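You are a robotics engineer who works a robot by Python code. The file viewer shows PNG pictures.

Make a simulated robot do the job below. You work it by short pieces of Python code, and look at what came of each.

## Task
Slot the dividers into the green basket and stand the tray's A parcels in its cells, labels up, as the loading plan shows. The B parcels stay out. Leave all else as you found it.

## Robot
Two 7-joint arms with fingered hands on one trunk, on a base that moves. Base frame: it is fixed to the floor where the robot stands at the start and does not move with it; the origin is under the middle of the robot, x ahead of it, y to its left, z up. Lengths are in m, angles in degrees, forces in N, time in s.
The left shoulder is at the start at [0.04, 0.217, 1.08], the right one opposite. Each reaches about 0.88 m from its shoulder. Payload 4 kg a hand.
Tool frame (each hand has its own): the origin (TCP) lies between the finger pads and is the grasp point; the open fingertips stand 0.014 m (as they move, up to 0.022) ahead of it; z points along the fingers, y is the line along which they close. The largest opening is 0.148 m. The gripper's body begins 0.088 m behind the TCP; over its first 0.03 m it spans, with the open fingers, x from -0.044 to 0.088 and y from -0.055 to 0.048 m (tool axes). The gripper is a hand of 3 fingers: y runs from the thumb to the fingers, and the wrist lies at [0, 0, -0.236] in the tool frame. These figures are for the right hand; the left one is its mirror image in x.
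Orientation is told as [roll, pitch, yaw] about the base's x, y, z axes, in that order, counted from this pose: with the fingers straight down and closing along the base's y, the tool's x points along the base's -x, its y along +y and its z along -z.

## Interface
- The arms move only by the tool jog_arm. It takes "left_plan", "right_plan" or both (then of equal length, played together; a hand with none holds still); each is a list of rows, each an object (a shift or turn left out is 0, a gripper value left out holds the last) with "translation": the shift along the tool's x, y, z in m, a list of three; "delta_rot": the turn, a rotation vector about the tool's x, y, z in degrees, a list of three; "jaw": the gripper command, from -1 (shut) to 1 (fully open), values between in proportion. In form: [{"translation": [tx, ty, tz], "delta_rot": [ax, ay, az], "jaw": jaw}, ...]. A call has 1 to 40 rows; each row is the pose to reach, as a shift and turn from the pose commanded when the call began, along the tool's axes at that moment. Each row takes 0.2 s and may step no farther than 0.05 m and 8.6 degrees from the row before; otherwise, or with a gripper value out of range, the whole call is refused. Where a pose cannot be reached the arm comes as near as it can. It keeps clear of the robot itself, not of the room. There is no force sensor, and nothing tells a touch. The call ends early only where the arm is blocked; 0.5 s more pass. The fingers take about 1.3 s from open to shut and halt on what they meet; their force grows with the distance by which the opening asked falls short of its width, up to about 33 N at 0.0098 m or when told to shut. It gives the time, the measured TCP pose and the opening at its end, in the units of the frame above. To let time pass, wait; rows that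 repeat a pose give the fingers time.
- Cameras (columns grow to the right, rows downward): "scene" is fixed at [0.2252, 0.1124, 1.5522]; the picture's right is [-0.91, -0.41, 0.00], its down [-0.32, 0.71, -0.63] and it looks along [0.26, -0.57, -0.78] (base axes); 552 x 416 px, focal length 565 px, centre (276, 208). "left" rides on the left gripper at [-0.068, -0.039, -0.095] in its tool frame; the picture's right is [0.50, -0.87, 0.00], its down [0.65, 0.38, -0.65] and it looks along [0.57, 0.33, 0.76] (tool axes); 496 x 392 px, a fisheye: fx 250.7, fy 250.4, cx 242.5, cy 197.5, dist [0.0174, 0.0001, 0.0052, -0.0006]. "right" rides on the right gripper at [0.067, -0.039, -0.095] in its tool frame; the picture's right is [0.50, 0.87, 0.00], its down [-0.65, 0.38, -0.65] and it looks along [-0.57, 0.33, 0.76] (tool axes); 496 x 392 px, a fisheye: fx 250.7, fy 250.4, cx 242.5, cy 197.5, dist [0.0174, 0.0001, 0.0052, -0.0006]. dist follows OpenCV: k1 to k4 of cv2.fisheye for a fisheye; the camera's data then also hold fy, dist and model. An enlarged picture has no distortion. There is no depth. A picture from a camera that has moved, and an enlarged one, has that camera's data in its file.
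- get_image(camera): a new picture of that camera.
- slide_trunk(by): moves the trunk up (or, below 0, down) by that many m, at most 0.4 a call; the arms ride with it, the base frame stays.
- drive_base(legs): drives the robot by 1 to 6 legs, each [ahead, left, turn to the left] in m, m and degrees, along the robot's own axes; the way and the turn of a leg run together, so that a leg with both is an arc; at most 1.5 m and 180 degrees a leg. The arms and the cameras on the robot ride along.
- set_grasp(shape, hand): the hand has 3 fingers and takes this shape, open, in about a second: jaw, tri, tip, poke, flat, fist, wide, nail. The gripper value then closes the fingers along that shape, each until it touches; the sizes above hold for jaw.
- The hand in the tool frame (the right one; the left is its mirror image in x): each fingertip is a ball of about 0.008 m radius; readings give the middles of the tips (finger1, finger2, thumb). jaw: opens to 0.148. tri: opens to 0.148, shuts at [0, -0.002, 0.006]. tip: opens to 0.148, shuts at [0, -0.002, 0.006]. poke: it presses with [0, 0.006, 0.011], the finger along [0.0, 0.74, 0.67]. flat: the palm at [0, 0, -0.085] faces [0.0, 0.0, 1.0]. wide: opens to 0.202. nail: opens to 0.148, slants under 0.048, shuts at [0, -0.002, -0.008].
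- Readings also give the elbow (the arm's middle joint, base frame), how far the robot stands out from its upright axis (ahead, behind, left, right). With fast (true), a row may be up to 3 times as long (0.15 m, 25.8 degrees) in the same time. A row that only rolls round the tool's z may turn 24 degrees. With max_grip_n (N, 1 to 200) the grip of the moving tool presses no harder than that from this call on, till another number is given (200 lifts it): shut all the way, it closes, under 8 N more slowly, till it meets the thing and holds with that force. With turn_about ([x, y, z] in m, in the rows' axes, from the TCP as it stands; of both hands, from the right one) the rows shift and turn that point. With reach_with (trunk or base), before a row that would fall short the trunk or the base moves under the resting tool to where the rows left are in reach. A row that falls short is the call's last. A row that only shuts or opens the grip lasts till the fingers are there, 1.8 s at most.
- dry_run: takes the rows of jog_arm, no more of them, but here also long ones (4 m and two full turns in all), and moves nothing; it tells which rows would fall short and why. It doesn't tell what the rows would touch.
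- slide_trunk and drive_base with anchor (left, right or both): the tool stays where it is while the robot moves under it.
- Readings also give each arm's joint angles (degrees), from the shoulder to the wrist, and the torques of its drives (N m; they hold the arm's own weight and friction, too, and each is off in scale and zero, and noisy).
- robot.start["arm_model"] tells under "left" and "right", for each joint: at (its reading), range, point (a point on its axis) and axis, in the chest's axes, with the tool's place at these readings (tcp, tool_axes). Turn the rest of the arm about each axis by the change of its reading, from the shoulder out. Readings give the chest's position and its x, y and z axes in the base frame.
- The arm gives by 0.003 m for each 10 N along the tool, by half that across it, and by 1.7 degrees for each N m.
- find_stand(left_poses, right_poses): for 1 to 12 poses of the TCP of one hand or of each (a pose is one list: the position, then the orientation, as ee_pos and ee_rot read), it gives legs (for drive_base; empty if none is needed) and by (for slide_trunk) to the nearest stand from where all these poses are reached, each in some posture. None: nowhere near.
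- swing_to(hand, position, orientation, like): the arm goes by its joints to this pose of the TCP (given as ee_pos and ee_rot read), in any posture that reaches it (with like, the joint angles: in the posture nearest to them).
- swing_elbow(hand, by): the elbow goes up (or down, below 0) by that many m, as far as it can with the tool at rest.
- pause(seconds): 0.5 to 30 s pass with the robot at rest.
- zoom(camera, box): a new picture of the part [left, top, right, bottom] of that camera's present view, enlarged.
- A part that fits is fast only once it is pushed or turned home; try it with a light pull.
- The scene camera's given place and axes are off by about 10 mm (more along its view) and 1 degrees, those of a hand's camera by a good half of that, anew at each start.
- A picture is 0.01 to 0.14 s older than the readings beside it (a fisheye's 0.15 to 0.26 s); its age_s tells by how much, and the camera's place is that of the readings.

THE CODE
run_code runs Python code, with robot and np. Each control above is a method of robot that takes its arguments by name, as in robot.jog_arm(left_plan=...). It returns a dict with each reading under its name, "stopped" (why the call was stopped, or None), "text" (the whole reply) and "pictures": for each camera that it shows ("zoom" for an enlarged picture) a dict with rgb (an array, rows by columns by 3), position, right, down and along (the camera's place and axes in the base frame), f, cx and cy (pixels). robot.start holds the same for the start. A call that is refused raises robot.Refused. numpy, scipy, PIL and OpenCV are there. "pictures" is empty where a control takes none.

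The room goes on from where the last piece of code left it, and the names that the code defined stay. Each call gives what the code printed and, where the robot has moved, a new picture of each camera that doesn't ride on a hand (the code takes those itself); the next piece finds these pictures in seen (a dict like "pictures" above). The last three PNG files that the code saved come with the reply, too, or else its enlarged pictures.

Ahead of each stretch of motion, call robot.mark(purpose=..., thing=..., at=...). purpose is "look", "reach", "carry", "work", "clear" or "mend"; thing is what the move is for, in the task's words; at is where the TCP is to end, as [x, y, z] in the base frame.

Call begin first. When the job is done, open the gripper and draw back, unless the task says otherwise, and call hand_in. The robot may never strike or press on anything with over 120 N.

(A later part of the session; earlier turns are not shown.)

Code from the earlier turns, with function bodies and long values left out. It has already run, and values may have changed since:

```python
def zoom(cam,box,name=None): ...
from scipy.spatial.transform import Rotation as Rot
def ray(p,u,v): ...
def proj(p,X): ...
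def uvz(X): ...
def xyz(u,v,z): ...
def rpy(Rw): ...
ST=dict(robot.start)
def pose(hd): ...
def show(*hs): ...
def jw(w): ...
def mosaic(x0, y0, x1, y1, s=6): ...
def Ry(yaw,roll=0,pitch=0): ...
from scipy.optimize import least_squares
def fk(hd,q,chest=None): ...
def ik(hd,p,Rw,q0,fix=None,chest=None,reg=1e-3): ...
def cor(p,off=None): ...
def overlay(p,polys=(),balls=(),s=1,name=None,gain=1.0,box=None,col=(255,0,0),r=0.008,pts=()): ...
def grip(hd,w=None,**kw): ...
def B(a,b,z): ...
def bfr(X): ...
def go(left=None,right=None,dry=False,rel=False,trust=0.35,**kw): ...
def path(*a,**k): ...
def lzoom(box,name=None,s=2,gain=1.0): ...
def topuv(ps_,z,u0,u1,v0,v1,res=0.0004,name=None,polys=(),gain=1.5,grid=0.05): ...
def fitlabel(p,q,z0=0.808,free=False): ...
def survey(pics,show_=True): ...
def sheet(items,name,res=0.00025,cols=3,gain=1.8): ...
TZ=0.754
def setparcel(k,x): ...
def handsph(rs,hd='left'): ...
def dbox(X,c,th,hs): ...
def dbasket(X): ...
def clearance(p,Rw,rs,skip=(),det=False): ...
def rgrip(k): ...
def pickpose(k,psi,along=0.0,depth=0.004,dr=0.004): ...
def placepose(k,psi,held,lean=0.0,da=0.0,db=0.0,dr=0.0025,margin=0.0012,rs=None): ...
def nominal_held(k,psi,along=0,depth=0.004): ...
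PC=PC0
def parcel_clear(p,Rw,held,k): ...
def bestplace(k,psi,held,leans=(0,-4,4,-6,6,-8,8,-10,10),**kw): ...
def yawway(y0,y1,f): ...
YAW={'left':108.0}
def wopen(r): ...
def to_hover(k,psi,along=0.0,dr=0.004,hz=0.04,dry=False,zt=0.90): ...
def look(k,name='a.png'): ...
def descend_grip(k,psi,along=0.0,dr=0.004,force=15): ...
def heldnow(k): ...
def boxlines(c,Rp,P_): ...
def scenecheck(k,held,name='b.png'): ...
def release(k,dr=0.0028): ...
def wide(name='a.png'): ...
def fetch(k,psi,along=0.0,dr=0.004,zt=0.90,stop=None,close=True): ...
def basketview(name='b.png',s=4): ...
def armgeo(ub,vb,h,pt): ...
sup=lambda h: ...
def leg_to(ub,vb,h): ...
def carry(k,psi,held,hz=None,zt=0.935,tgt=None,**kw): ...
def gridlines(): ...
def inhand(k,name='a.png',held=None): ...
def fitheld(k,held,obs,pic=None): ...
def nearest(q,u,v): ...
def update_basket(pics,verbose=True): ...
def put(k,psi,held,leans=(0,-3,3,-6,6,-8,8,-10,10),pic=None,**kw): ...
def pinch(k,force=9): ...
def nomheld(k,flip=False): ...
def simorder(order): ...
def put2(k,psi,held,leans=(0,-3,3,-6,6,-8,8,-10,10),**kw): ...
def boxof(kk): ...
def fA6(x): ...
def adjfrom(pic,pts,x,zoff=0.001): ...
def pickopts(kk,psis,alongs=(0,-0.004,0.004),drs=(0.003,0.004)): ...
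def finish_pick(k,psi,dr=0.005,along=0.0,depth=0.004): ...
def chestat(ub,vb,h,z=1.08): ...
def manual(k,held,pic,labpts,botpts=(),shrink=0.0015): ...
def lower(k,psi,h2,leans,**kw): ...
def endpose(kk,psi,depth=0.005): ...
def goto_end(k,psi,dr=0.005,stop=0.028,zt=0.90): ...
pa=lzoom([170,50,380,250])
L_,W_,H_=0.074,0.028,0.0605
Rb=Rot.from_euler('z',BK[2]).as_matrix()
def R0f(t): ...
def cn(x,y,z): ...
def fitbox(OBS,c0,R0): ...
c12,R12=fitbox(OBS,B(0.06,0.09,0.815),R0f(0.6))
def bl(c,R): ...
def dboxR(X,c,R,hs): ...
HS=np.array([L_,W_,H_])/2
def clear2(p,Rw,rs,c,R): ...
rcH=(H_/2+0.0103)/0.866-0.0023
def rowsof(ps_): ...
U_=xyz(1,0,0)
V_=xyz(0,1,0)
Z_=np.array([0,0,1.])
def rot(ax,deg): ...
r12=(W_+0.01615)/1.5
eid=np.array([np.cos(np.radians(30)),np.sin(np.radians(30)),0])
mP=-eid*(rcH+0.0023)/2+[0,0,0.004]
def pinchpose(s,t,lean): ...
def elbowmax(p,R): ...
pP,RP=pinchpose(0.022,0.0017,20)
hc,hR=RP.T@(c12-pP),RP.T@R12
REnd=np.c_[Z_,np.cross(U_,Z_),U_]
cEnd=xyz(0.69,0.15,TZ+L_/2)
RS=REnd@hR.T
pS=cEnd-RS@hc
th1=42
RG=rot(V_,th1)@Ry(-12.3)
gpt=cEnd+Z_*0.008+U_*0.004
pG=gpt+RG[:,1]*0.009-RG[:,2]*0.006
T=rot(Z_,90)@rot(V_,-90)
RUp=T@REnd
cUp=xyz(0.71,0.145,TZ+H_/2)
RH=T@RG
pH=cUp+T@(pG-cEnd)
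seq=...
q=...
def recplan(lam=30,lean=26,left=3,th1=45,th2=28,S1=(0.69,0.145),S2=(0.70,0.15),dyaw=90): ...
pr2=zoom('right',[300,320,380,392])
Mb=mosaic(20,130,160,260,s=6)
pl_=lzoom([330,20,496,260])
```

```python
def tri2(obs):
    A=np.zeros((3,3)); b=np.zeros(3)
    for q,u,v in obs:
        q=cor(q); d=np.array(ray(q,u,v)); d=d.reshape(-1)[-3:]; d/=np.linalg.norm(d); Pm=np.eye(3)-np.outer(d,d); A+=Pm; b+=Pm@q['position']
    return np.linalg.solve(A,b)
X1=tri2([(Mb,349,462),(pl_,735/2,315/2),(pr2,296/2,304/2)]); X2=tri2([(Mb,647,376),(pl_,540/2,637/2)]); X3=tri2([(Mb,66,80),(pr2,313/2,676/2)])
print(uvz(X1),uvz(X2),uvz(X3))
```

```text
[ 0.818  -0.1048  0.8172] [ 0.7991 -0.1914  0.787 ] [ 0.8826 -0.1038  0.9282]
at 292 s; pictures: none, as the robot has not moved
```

```python
pP,RP=pinchpose(0.022,0.0019,25)
robot.mark(purpose='mend',thing='parcel A 12',at=list(map(float,pP)))
PC['A12']['where']='loose'
wp=[(pP+[0,0,0.048],RP,jw(wopen(rcH+0.006))),(pP+[0,0,0.032],None,None,0.010),(pP+[0,0,0.028],None,None,0.002)]
if go(left=wp+[(pP,None)],dry=True,wmax=8): go(left=wp,wmax=8)
YAW['left']=17.7; show('left'); print(bfr(pose('left')[0])-bfr(pP),ST['left_fingertips'])
pa2=lzoom([110,30,380,290])
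def tipballs():
    p,Rw=pose('left'); return [p+Rw@np.array(t) for t in ST['left_fingertips']]
tg=[c12+R12@np.array([0.022,0.0019,z]) for z in(H_/2,-H_/2)]
overlay(pa2,s=2,name='a.png',gain=1.8,polys=bl(c12,R12),pts=tg); Ms2=mosaic(110,195,215,300,s=8); overlay(Ms2,name='b.png',gain=1.8,polys=bl(c12,R12),pts=tg)
```

```text
every row is in reach
left xyz [0.6035, -0.2714, 0.864] uvz [ 0.6475 -0.1366  0.864 ] rot [15.7, 19.7, 22.8] w 0.0844 q [73.3, 70.0, -70.9, 105.7, -110.3, 119.6, -7.7] elbow [0.704  0.134  1.0603]
t 294.9 stopped None base [0.1423, -0.0745, -65.5] chest [0.1406, -0.0777, 1.0945]
[ 0.0008 -0.0008  0.0279] [[-0.043, 0.0257, 0.006], [0.0424, 0.0254, 0.0062], [-0.0007, -0.0499, 0.0061]]
at 295 s; pictures: scene, a.png, b.png
```

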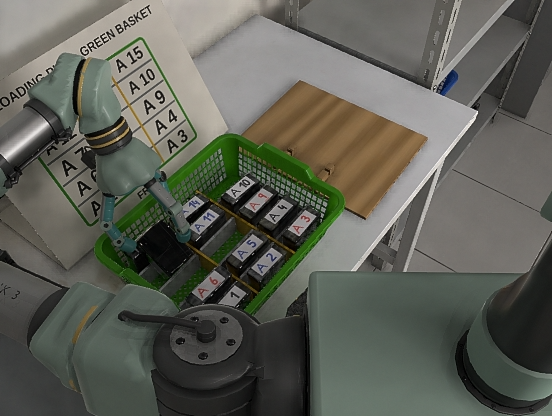

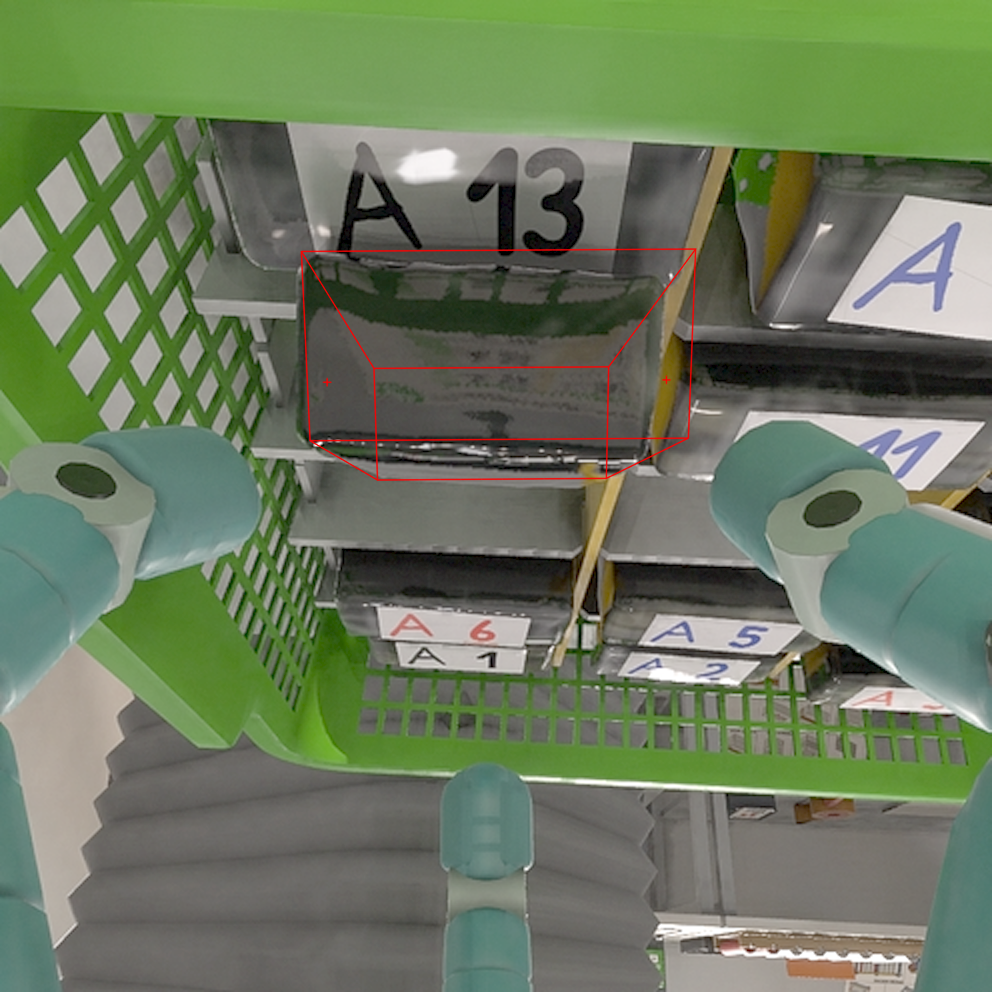

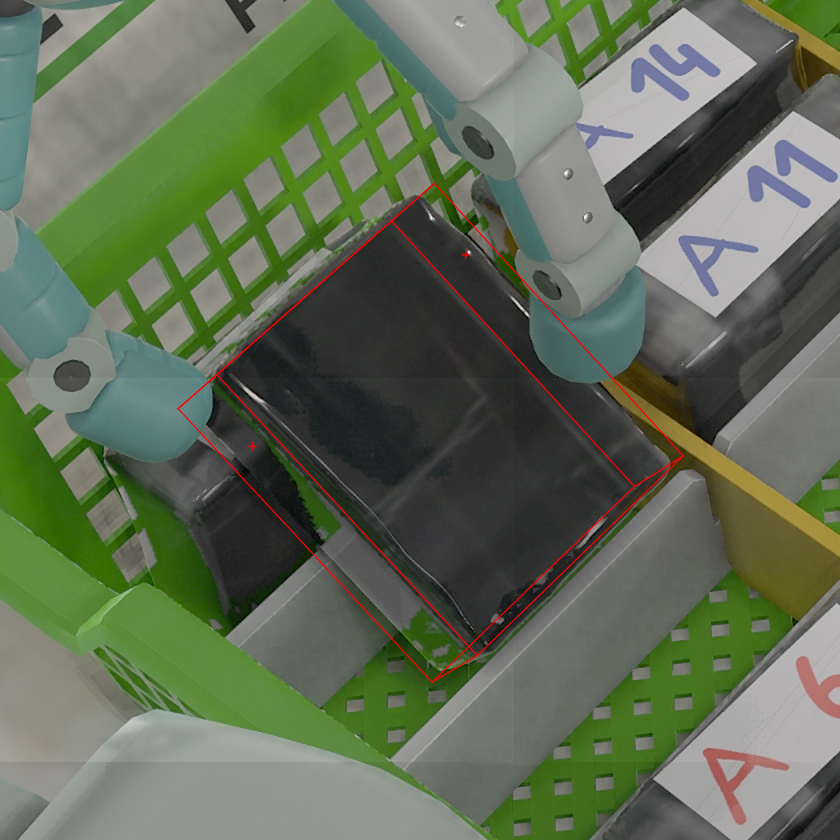

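```python
OB=[(pa,200/2,432/2,(-1,1,-1)),(pa,612/2,268/2,(1,1,-1)),(pa,728/2,598/2,(1,1,1)),(pa,660/2,188/2,(1,-1,-1)),(pa,760/2,490/2,(1,-1,1)),(pa,262/2,340/2,(-1,-1,-1)),
    (pa2,305/2,256/2,(1,-1,-1)),(pa2,668/2,278/2,(1,-1,1)),(pa2,303/2,440/2,(1,1,-1)),(pa2,652/2,462/2,(1,1,1)),
    (Ms2,213,378,(1,1,-1)),(Ms2,422,196,(1,1,1)),(Ms2,668,462,(-1,1,1)),(Ms2,482,652,(-1,1,-1)),(Ms2,440,668,(-1,-1,-1))]
def fitbox2(OB,c0,R0,dims,sg=0.004):
    ob=[(cor(q),u,v,np.array(m)) for q,u,v,m in OB]
    def f(x):
        Rr=Rot.from_rotvec(x[3:6]).as_matrix()@R0; r=[]
        for q,u,v,m in ob:
            X=x[:3]+Rr@(m*(x[6:9]/2-0.0008)); r+=list((proj(q,X)[0]-[u,v])*np.linalg.norm(X-q['position'])/q['f']*1000)
        return np.r_[r,(x[6:9]-dims)/sg]
    s=least_squares(f,np.r_[c0,0,0,0,dims],x_scale=[.001]*3+[.02]*3+[.001]*3); print(np.round(s.fun,1),s.x[6:9]); return s.x[:3],Rot.from_rotvec(s.x[3:6]).as_matrix()@R0,s.x[6:9]
c12,R12,dm=fitbox2(OB,c12,R12,np.array([0.074,0.028,0.058])); print(bfr(c12),Rb.T@R12)
L_,W_,H_=dm; HS=dm/2; rcH=(H_/2+0.0103)/0.866-0.0023; mP=-eid*(rcH+0.0023)/2+[0,0,0.004]
pP2,RP2=pinchpose(0.022,0.001,25); print(bfr(pP2)-bfr(pP),np.degrees(Rot.from_matrix(RP2@RP.T).magnitude()),rcH,clear2(pP2,RP2,0.0503,c12,R12))
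tg=[c12+R12@np.array([0.022,0.001,z]) for z in(H_/2,-H_/2)]
overlay(pa2,s=2,name='a.png',gain=1.8,polys=bl(c12,R12),pts=tg); overlay(Ms2,name='b.png',gain=1.8,polys=bl(c12,R12),pts=tg)
```

```text
[ 0.  -0.4  0.1  0.3  1.   0.5 -0.8 -2.3 -0.4  0.6  0.7  1.1  1.   0.4 -0.   0.1  0.9  0.3 -0.2 -0.1  0.8 -0.1 -0.8 -0.1  0.1  0.4 -0.9  0.1 -0.2
  0.8  0.2  0.2 -0.3] [0.0748 0.0289 0.0566]
[0.058  0.084  0.8108] [[ 0.8271 -0.5621  0.0028]
 [ 0.0079  0.0065 -0.9999]
 [ 0.5621  0.827   0.0098]]
[0.0006 0.0034 0.0009] 3.7265297931495516 0.04229482564620263 [('A13', 0.0015), ('A14', 0.0058), ('basket', 0.0122), ('A12', 0.0069), ('floor', 0.0575)]
at 295 s; pictures: a.png, b.png
```

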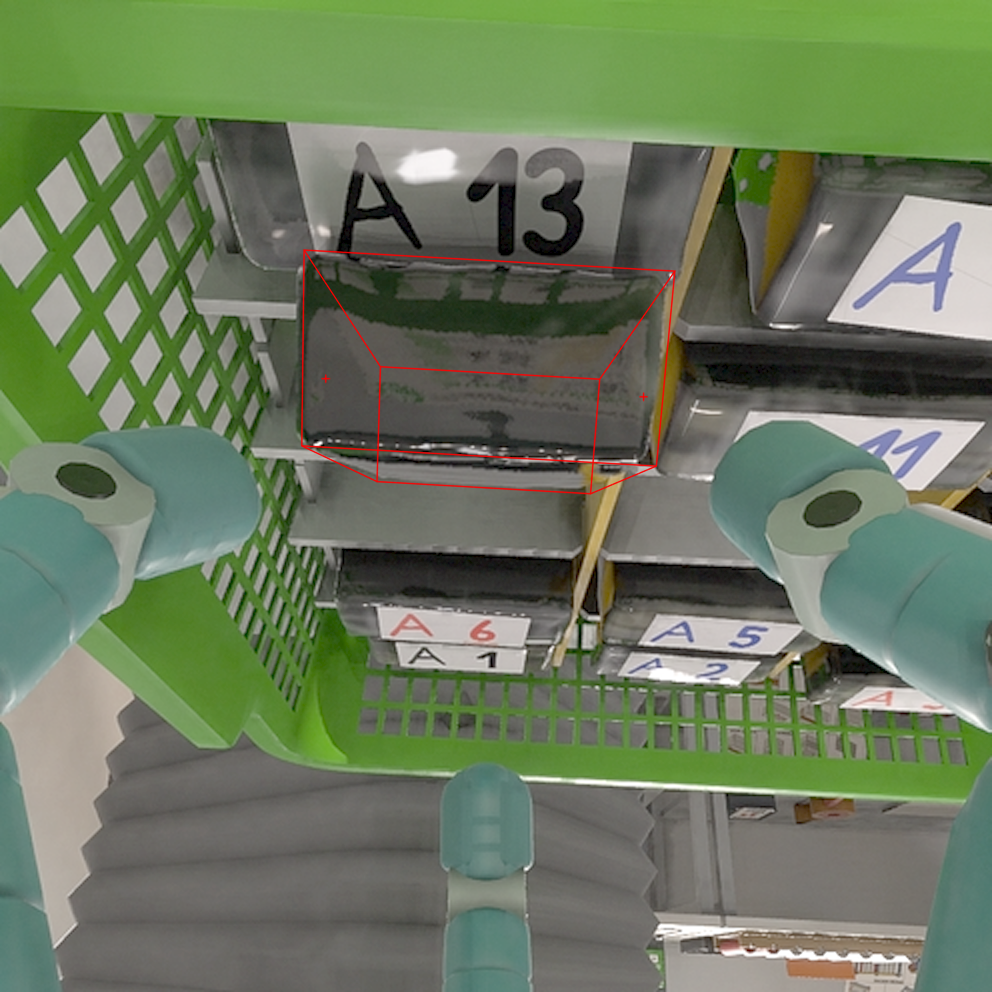

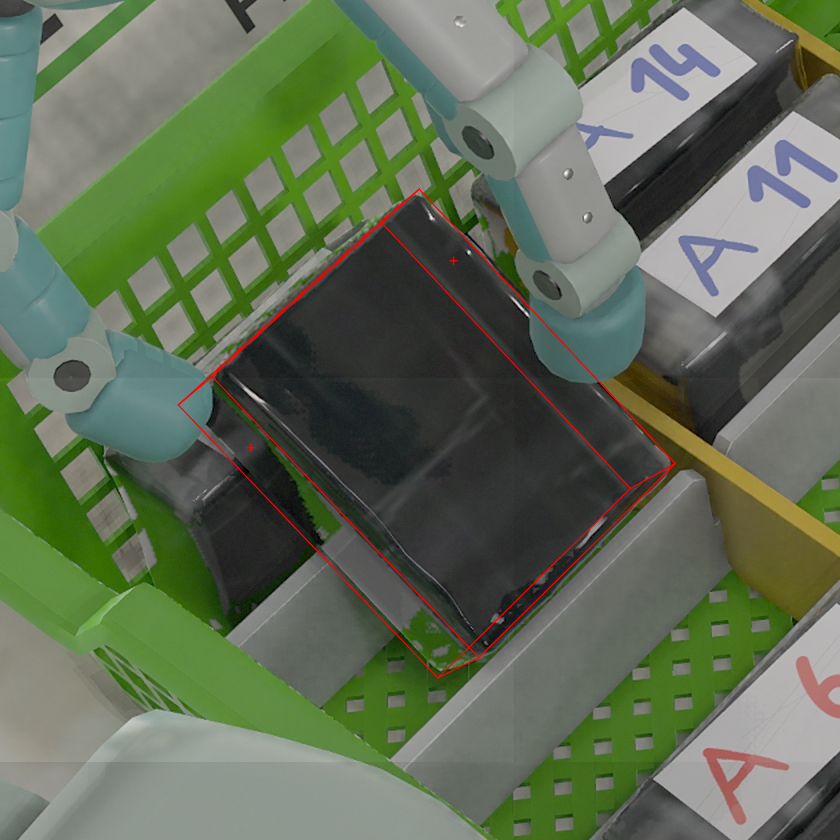

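```python
pP,RP=pP2,RP2
go(left=[(pP+[0,0,0.02],RP,None,0.008),(pP,None,None,0.009)]); e=pose('left')[0]-pP; print(bfr(pose('left')[0])-bfr(pP),ST['left_fingertips'])
if np.linalg.norm(e)<0.003:
    grip('left',wopen(rcH-0.0065),max_grip_n=9); print(ST['left_gripper_width'],ST['left_fingertips'])
pa2=lzoom([110,30,380,290]); overlay(pa2,s=2,name='a.png',gain=1.8,polys=bl(c12,R12),pts=tg); Ms2=mosaic(110,195,215,300,s=8); overlay(Ms2,name='b.png',gain=1.8,polys=bl(c12,R12),pts=tg)
```

```text
[ 0.0009 -0.001  -0.0002] [[-0.043, 0.0257, 0.006], [0.0424, 0.0254, 0.0062], [-0.0007, -0.0499, 0.0061]]
0.0575 [[-0.0322, 0.0219, 0.0052], [0.0204, 0.0123, 0.0032], [-0.0002, -0.0393, 0.0066]]
at 297 s; pictures: scene, a.png, b.png
```

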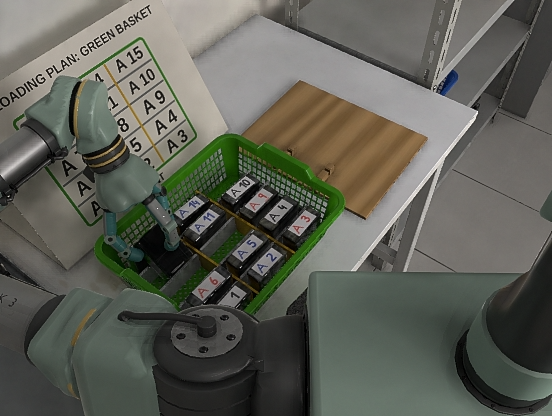

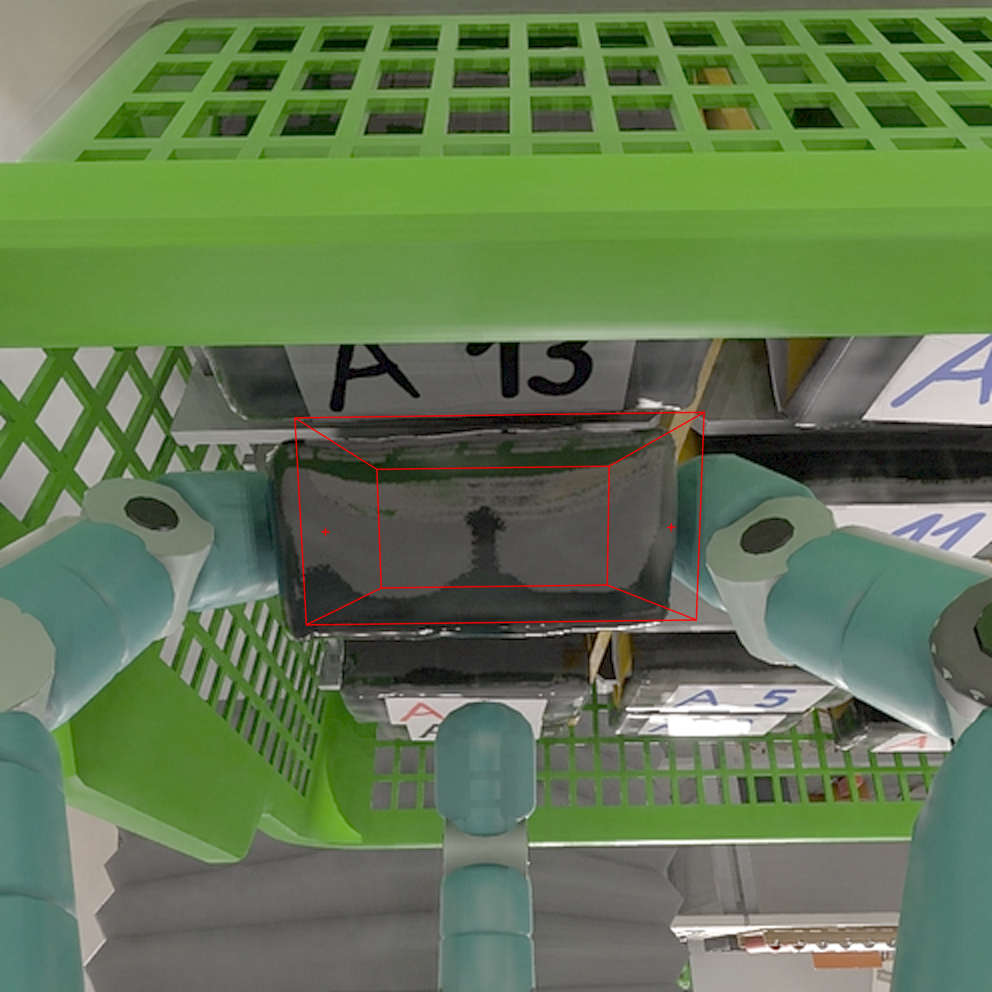

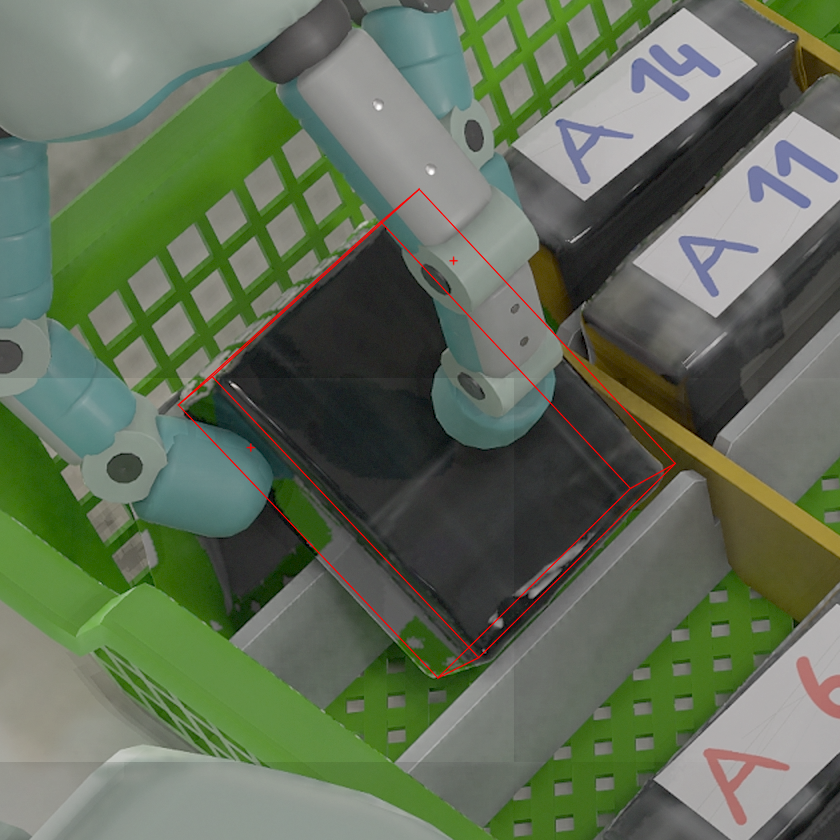

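```python
p1,R1=pose('left')
go(left=[(p1+[0,0,0.02],None,None,0.007),(p1+[0,0,0.066],None,None,0.014),(p1+[0,0,0.07],None,None,0.003)]); print(ST['left_gripper_width'],ST['left_fingertips'])
p2,R2=pose('left'); hc,hR=R1.T@(c12-p1),R1.T@R12; cH,RH_=p2+R2@hc,R2@hR
pa3=lzoom([110,30,380,290]); overlay(pa3,s=2,name='a.png',gain=1.8,polys=bl(cH,RH_)); Ms3=mosaic(100,175,215,300,s=7); overlay(Ms3,name='b.png',gain=1.8,polys=bl(cH,RH_))
```

```text
0.0591 [[-0.0334, 0.021, 0.0061], [0.0204, 0.0123, 0.0032], [0.0006, -0.0402, 0.0063]]
at 300 s; pictures: scene, a.png, b.png
```

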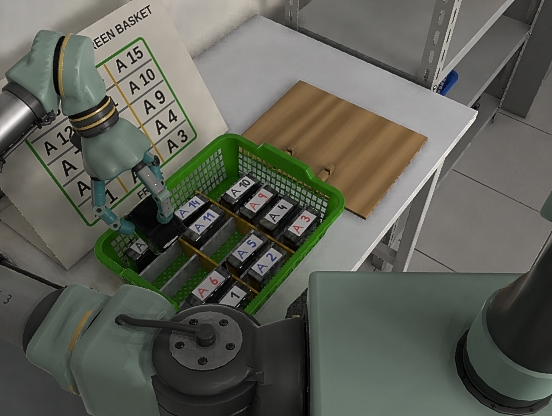

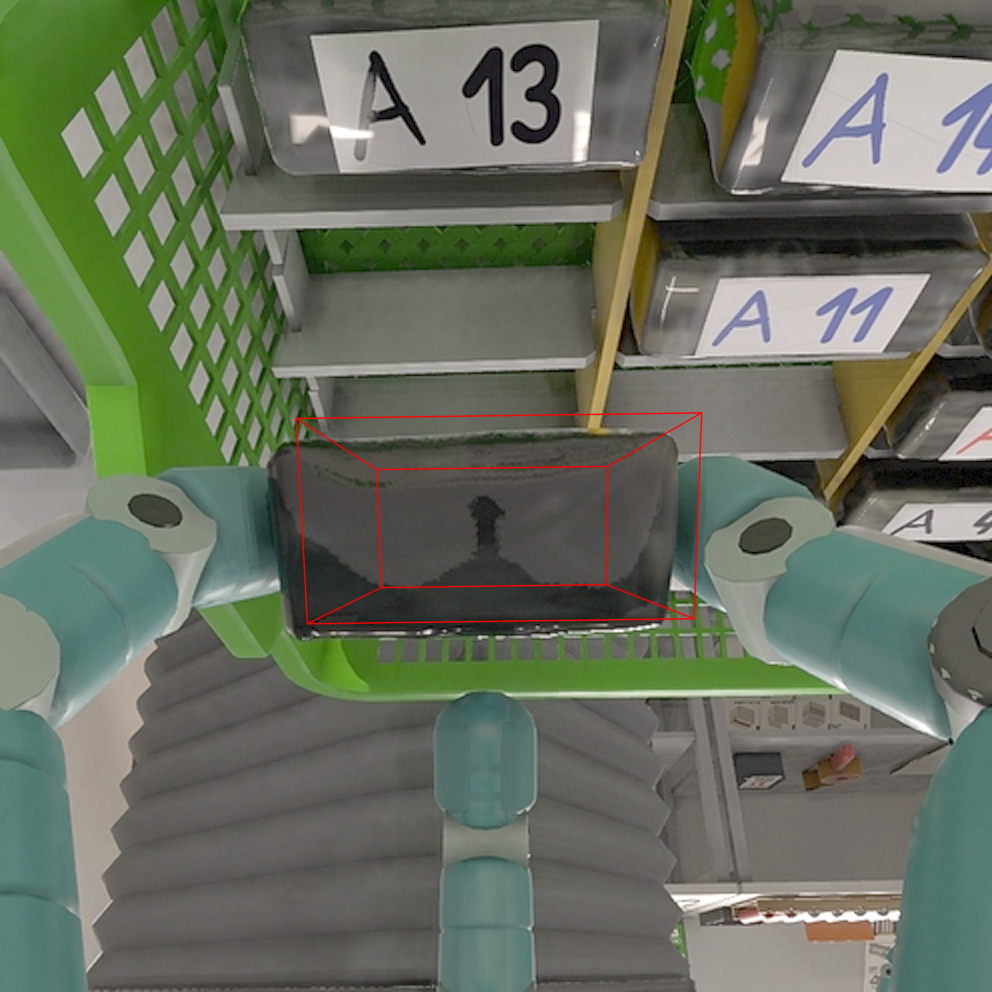

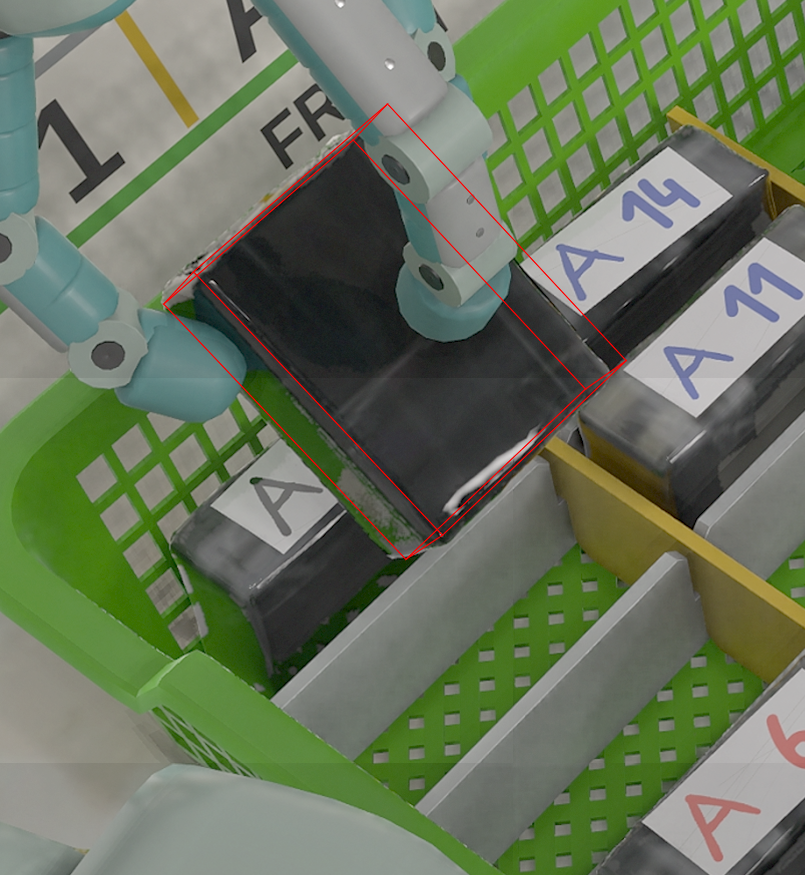

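```python
OB=[(pa3,272/2,445/2,(1,-1,-1)),(pa3,678/2,432/2,(1,-1,1)),(pa3,290/2,640/2,(1,1,-1)),(pa3,668/2,625/2,(1,1,1)),
    (Ms3,196,283,(1,1,-1)),(Ms3,162,298,(1,-1,-1)),(Ms3,443,543,(-1,1,-1)),(Ms3,397,558,(-1,-1,-1)),(Ms3,610,370,(-1,1,1))]
cH,RH_,_=fitbox2(OB,cH,RH_,dm,sg=0.0003); hc,hR=R2.T@(cH-p2),R2.T@RH_; print(hc,Rb.T@RH_)
update_basket([pa3])
TZ2=0.7577; lam=30; n=rot(Z_,lam)@U_; t_=np.cross(Z_,n)
REnd=np.c_[Z_,np.cross(n,Z_),n]; cEnd=xyz(0.68,0.16,TZ2+L_/2)
RS=REnd@hR.T; pS=cEnd-RS@hc; print(uvz(pS),uvz(-RS[:,2]),clear2(pS,RS,[0.03,0.048,0.048],cEnd,REnd),clear2(pS,RS,[0.05]*3,cEnd,REnd),elbowmax(pS,RS))
wp=[(p2+[0,0,0.035],None,None,0.025),(xyz(0.675,0.0,0.935),rot(Z_,55)@rot(V_,-22)@R2,None,0.035),(pS+[0,0,0.075],RS,None,0.035),(pS+[0,0,0.014],None,None,0.025),(pS+[0,0,0.010],None,None,0.002)]
if go(left=wp+[(pS,None)],dry=True,wmax=7):
    go(left=wp,wmax=7); YAW['left']=137.7; show('left'); print(ST['left_fingertips'],uvz(pose('left')[0]-pS))
    p3,R3=pose('left'); pa4=lzoom([110,30,380,290]); overlay(pa4,s=2,name='a.png',gain=1.8,polys=bl(p3+R3@hc,R3@hR))
```

```text
[ 1.1  0.4 -0.5  0.2  1.4 -0.5  0.   0.3  0.1  0.  -0.8  1.9 -1.  -0.5 -0.5 -0.2  0.  -0.5  0.6  0.   0.1] [0.075  0.0289 0.0567]
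[-0.0098 -0.0038  0.0236] [[ 0.7748 -0.6311  0.0365]
 [ 0.0347 -0.0152 -0.9993]
 [ 0.6312  0.7755  0.0101]]
[0.6913 0.1438 0.8117] [ 0.2321 -0.3731  0.8983] [('A15', 0.0248), ('B7', 0.0833), ('basket', 0.1168), ('A12', 0.0026), ('floor', 0.0296)] [('A15', 0.0207), ('B7', 0.0818), ('basket', 0.1165), ('A12', 0.0043), ('floor', 0.0208)] (0.305, 0.402)
every row is in reach
left xyz [0.7076, -0.0055, 0.8211] uvz [0.6925 0.1454 0.8211] rot [-12.5, -23.0, 138.7] w 0.0594 q [65.4, 100.4, -81.6, 115.7, -131.1, 123.3, 84.7] elbow [0.6244 0.2969 1.1145]
t 305.4 stopped None base [0.1423, -0.0745, -65.5] chest [0.1404, -0.0766, 1.0929]
[[-0.0336, 0.0208, 0.0059], [0.0204, 0.0123, 0.0032], [0.0006, -0.0402, 0.0063]] [0.0012 0.0016 0.0094]
at 305 s; pictures: scene, a.png
```

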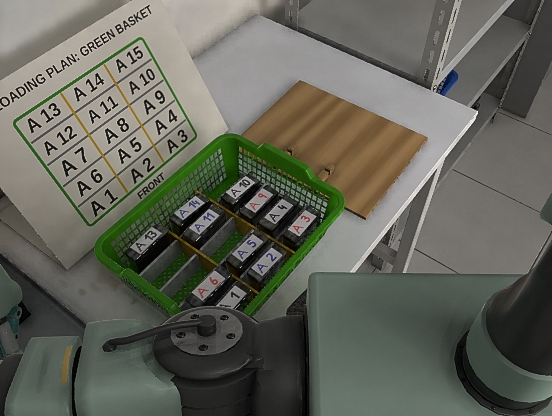

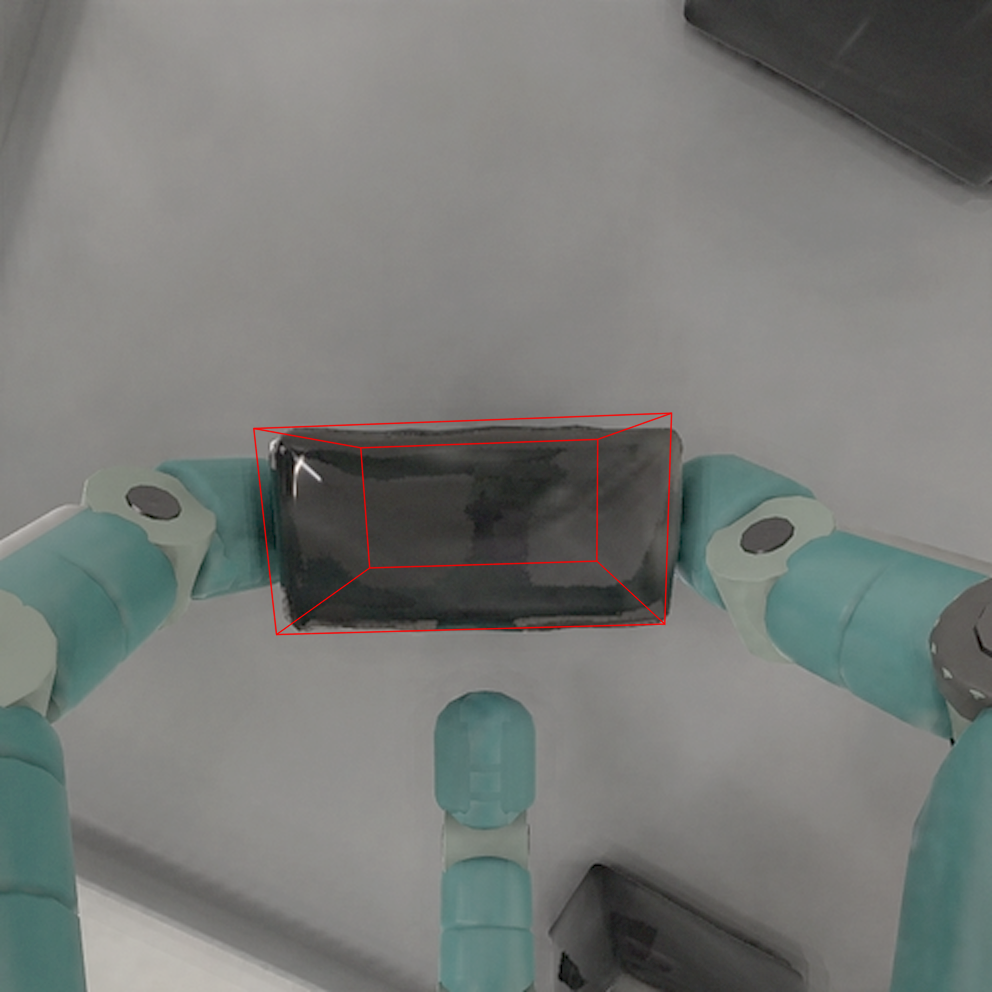

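```python
go(left=[(pS+[0,0,0.003],RS,None,0.004),(pS-[0,0,0.0008],None,None,0.002)]); print(uvz(pose('left')[0]-pS),ST['left_fingertips'])
pa5=lzoom([110,30,380,290])
d_idle=RS@eid; d_idle[2]=0; d_idle/=np.linalg.norm(d_idle)
go(left=[(pS-[0,0,0.0008]+d_idle*0.002,None,jw(wopen(rcH+0.008)),0.0005)]); print(ST['left_gripper_width'],ST['left_fingertips'])
pa6=lzoom([110,30,380,290]); overlay(pa6,s=2,name='a.png',gain=1.8,polys=bl(cEnd,REnd))
Mx=mosaic(0,270,90,380,s=8); overlay(Mx,name='b.png',gain=1.8,polys=bl(cEnd,REnd))
```

```text
[0.0007 0.0002 0.0015] [[-0.0336, 0.0208, 0.0059], [0.0204, 0.0123, 0.0032], [0.0007, -0.0385, 0.0064]]
0.0833 [[-0.0426, 0.0255, 0.0052], [0.0427, 0.0249, 0.0053], [0.0003, -0.05, 0.0059]]
at 309 s; pictures: scene, a.png, b.png
```

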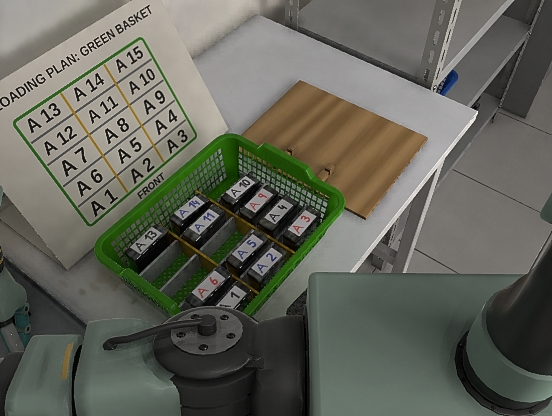

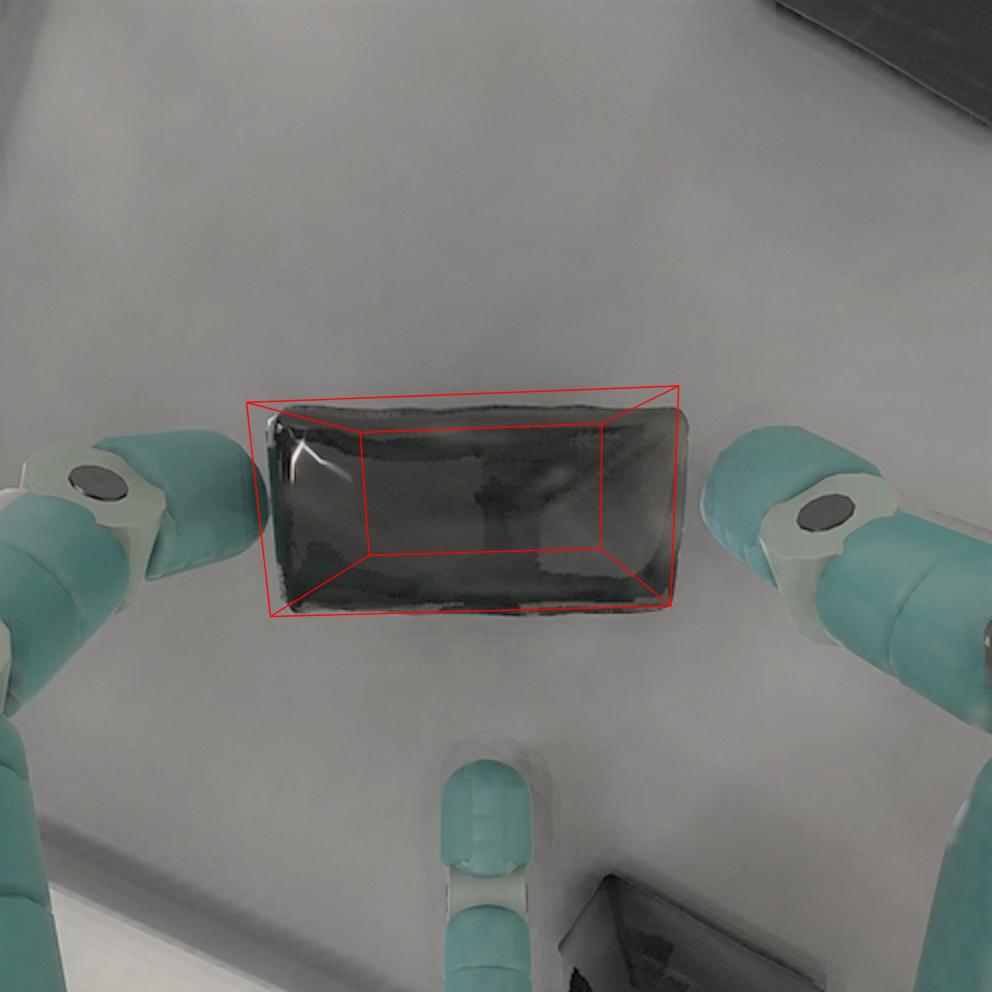

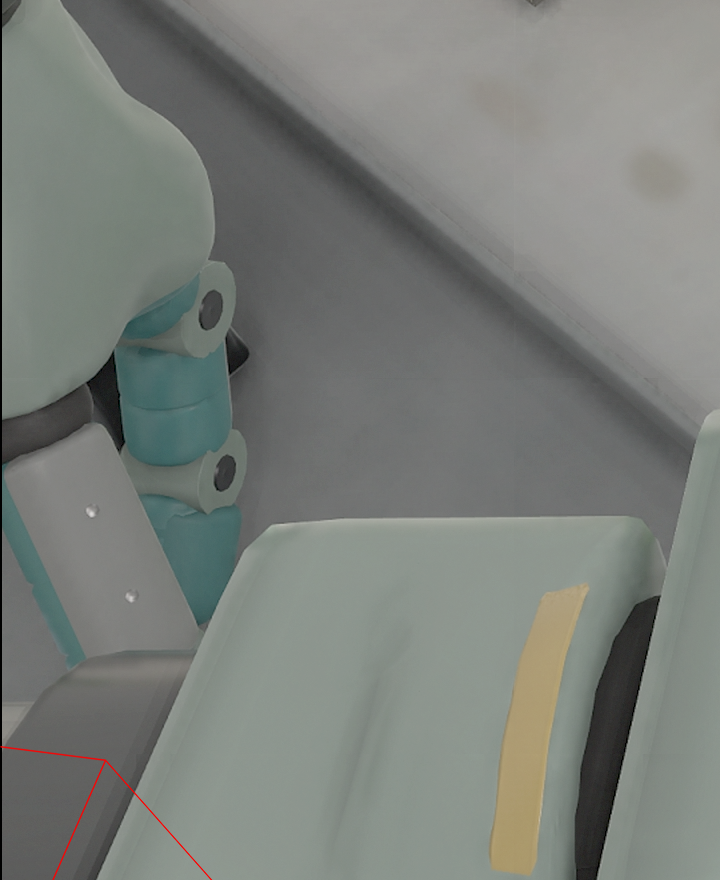

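```python
def fitupright(OB,c0,R0,dims,zsg=0.0015):
    ob=[(cor(q),u,v,np.array(m)) for q,u,v,m in OB]
    def f(x):
        Rr=rot(Z_,x[3])@R0; r=[]
        for q,u,v,m in ob:
            X=x[:3]+Rr@(m*(dims/2-0.0008)); r+=list((proj(q,X)[0]-[u,v])*np.linalg.norm(X-q['position'])/q['f']*1000)
        return np.r_[r,(x[2]-c0[2])/zsg]
    s=least_squares(f,np.r_[c0,0],x_scale=[.001]*3+[1]); print(np.round(s.fun,1),uvz(s.x[:3]),s.x[3]); return s.x[:3],rot(Z_,s.x[3])@R0
cE,RE=fitupright([(pa6,270/2,410/2,(1,-1,-1)),(pa6,688/2,408/2,(1,-1,1)),(pa6,288/2,614/2,(1,1,-1)),(pa6,672/2,610/2,(1,1,1))],cEnd,REnd,dm)
r12=(W_+0.01615)/1.5
def regrippose(cE,RE,th1=45,s=0.008,h=0.002,dr=0.007):
    n=RE[:,2]; t=np.cross(Z_,n); RG=rot(t,th1)@Ry(np.degrees(np.arctan2(n[1],n[0])))
    return cE+Z_*s+n*h+RG[:,1]*(r12/4+0.0006+dr/5)-RG[:,2]*0.005,RG
pG,RG=regrippose(cE,RE); print(uvz(pG),clear2(pG,RG,r12+0.007,cE,RE),elbowmax(pG-RG[:,2]*0.05,RG))
p4,R4=pose('left'); n=RE[:,2]
wp=[(p4+[0,0,0.05],None,None,0.025),(cE+[0,0,0.105]+n*0.025,rot(V_,15)@Ry(75),None,0.03),(pG-RG[:,2]*0.065+[0,0,0.02],RG,jw(wopen(r12+0.007)),0.03),(pG-RG[:,2]*0.046,None,None,0.02),(pG-RG[:,2]*0.042,None,None,0.002)]
# check the way for the hand against the standing parcel
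pl=path('left',wp,wmax=8); p0,R0=pose('left'); cl=[]
for row in pl:
    pp=p0+R0@np.array(row['translation']); RR=R0@Rot.from_rotvec(np.radians(row['delta_rot'])).as_matrix(); rr=(row['jaw']+1)/2*0.148/2+0.008
    c_=clear2(pp,RR,rr,cE,RE); cl.append((min(x[1] for x in c_),elbowmax(pp,RR)[0]))
print(np.round(cl,3).T)
if min(c[0] for c in cl)>0.003 and max(c[1] for c in cl)<0.386 and go(left=wp+[(pG,None)],dry=True,wmax=8):
    go(left=wp,wmax=8); YAW['left']=17.7; show('left')
    pa7=lzoom([110,30,380,290]); overlay(pa7,s=2,name='a.png',gain=1.8,polys=bl(cE,RE))
```

```text
[ 0.1  0.2 -0.2 -0.1 -0.1 -0.3  0.2  0.2  0. ] [0.682  0.16   0.7952] -1.4427651907648913
[0.6824 0.1709 0.8067] [('B7', 0.038), ('A15', 0.0459), ('B12', 0.0516), ('A12', 0.0044), ('floor', 0.0155)] (0.332, 0.558)
[[0.006 0.018 0.03  0.034 0.038 0.041 0.042 0.045 0.049 0.052 0.054 0.051 0.048 0.046 0.044 0.042 0.04  0.038 0.036 0.028 0.012 0.007 0.006 0.006]
 [0.305 0.306 0.311 0.32  0.329 0.337 0.344 0.35  0.354 0.358 0.36  0.363 0.364 0.364 0.362 0.358 0.353 0.345 0.336 0.33  0.333 0.334 0.334 0.335]]
every row is in reach
left xyz [0.7308, 0.0308, 0.8353] uvz [0.7075 0.1858 0.8353] rot [-0.1, 45.1, 16.4] w 0.0591 q [65.6, 105.0, -95.6, 73.6, -84.2, 120.2, -89.7] elbow [0.5999 0.3179 1.1168]
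t 315.4 stopped None base [0.1423, -0.0745, -65.5] chest [0.1412, -0.0772, 1.0927]
at 315 s; pictures: scene, a.png
```

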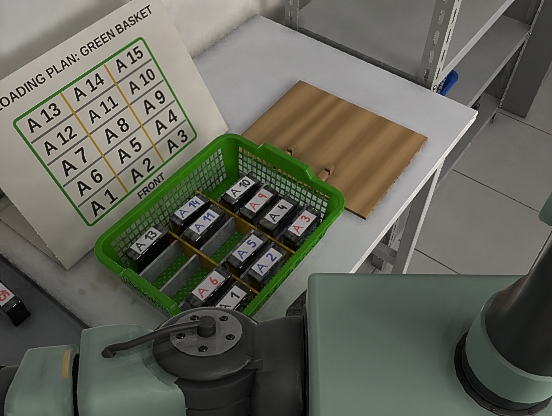

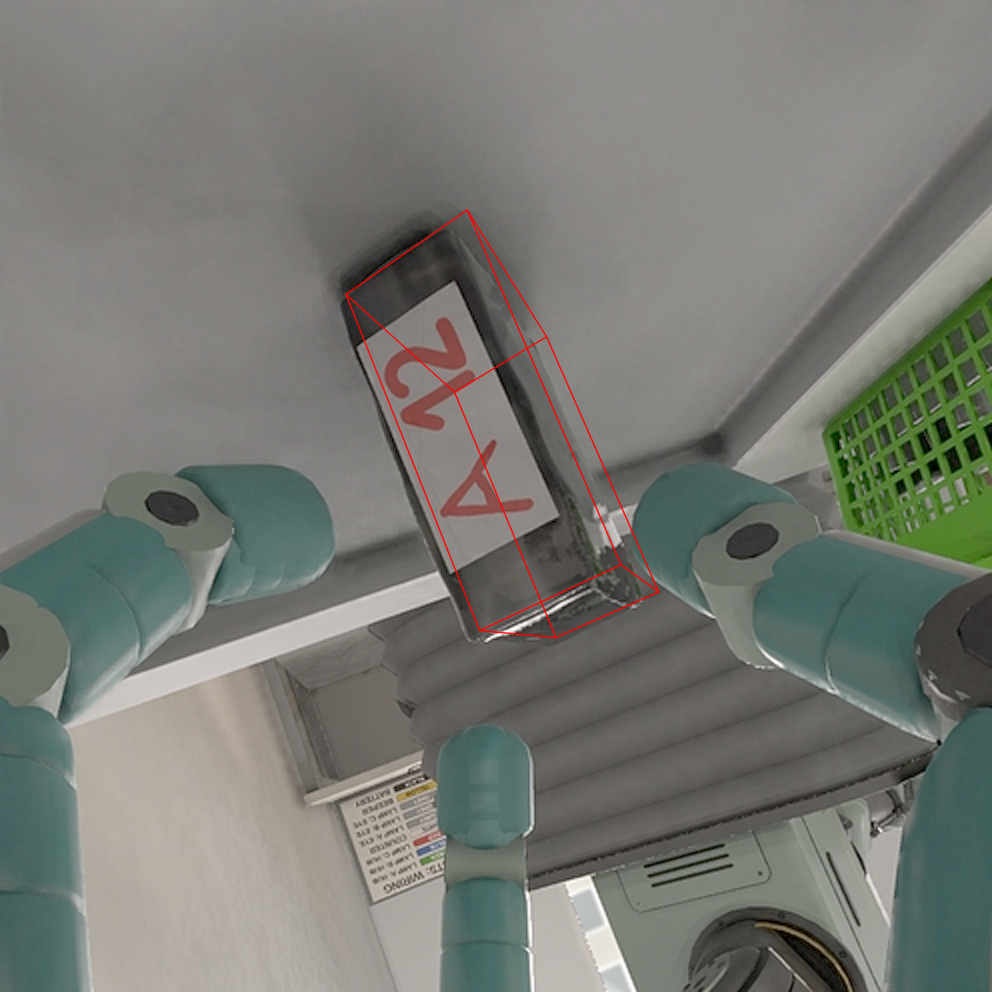

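```python
cE=cE+RG[:,1]*0.0015; pG,RG=regrippose(cE,RE)
go(left=[(pG-RG[:,2]*0.03,RG,None,0.01),(pG,None,None,0.011)]); e=pose('left')[0]-pG; print(uvz(e),ST['left_fingertips'])
if np.linalg.norm(e)<0.004:
    grip('left',None,max_grip_n=9); print(ST['left_gripper_width'],ST['left_fingertips'])
pa8=lzoom([110,30,380,290]); overlay(pa8,s=2,name='a.png',gain=1.8,polys=bl(cE,RE))
p5,R5=pose('left'); hc,hR=R5.T@(cE-p5),R5.T@RE; print(hc)
def uppose(hc,hR,ang,left,S2):
    x=rot(Z_,ang)@U_; RUp=rot(np.cross(Z_,x),-left)@np.c_[x,np.cross(Z_,x),Z_]
    low=min((RUp@(HS*[a,b,c]))[2] for a in(1,-1) for b in(1,-1) for c in(1,-1)); cUp=xyz(*S2,TZ2-low); RH=RUp@hR.T
    return cUp-RH@hc,RH,cUp,RUp
for ang,left in((-55,0),(-55,8),(-45,0),(-45,8)):
    pH,RH,cUp,RUp=uppose(hc,hR,ang,left,(0.69,0.155)); q=np.array([100,100,-110,113,-141,132,52.])
    print(ang,left,uvz(-RH[:,2]),clear2(pH,RH,r12+0.006,cUp,RUp),[np.round(ik('left',pp,RH,q,reg=.01)[0]) for pp in(pH,pH+[0,0,.04])])
```

```text
[-0.0123  0.0011  0.0162] [[-0.0317, 0.019, 0.0055], [0.032, 0.0188, 0.0066], [0.0006, -0.0364, 0.0056]]
[0.0217 0.0237 0.0015]
-55 0 [ 0.3479 -0.1957  0.9169] [('A15', 0.0055), ('A8', 0.0496), ('B4', 0.0605), ('A12', -0.0138), ('floor', -0.0011)] [array([  93.,   98., -112.,  103., -121.,  114.,  -73.]), array([  91.,  100., -102.,  105., -125.,  124.,  -78.])]
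-55 8 [ 0.2727 -0.0883  0.958 ] [('A15', 0.0295), ('A8', 0.065), ('B4', 0.0727), ('A12', -0.0138), ('floor', 0.0086)] [array([  94.,  104., -109.,  108., -120.,  109.,  -72.]), array([  92.,  105.,  -99.,  109., -122.,  118.,  -76.])]
-45 0 [ 0.3766 -0.1323  0.9169] [('A15', 0.0055), ('A8', 0.039), ('B4', 0.0413), ('A12', -0.0138), ('floor', -0.0011)] [array([  95.,  100., -113.,  100., -118.,  113.,  -67.]), array([  93.,  101., -103.,  102., -122.,  123.,  -72.])]
-45 8 [ 0.2839 -0.0396  0.958 ] [('A15', 0.0163), ('A8', 0.0577), ('B4', 0.0586), ('A12', -0.0138), ('floor', 0.0086)] [array([  97.,  106., -110.,  106., -118.,  108.,  -66.]), array([  94.,  106., -100.,  107., -121.,  118.,  -69.])]
at 319 s; pictures: scene, a.png
```

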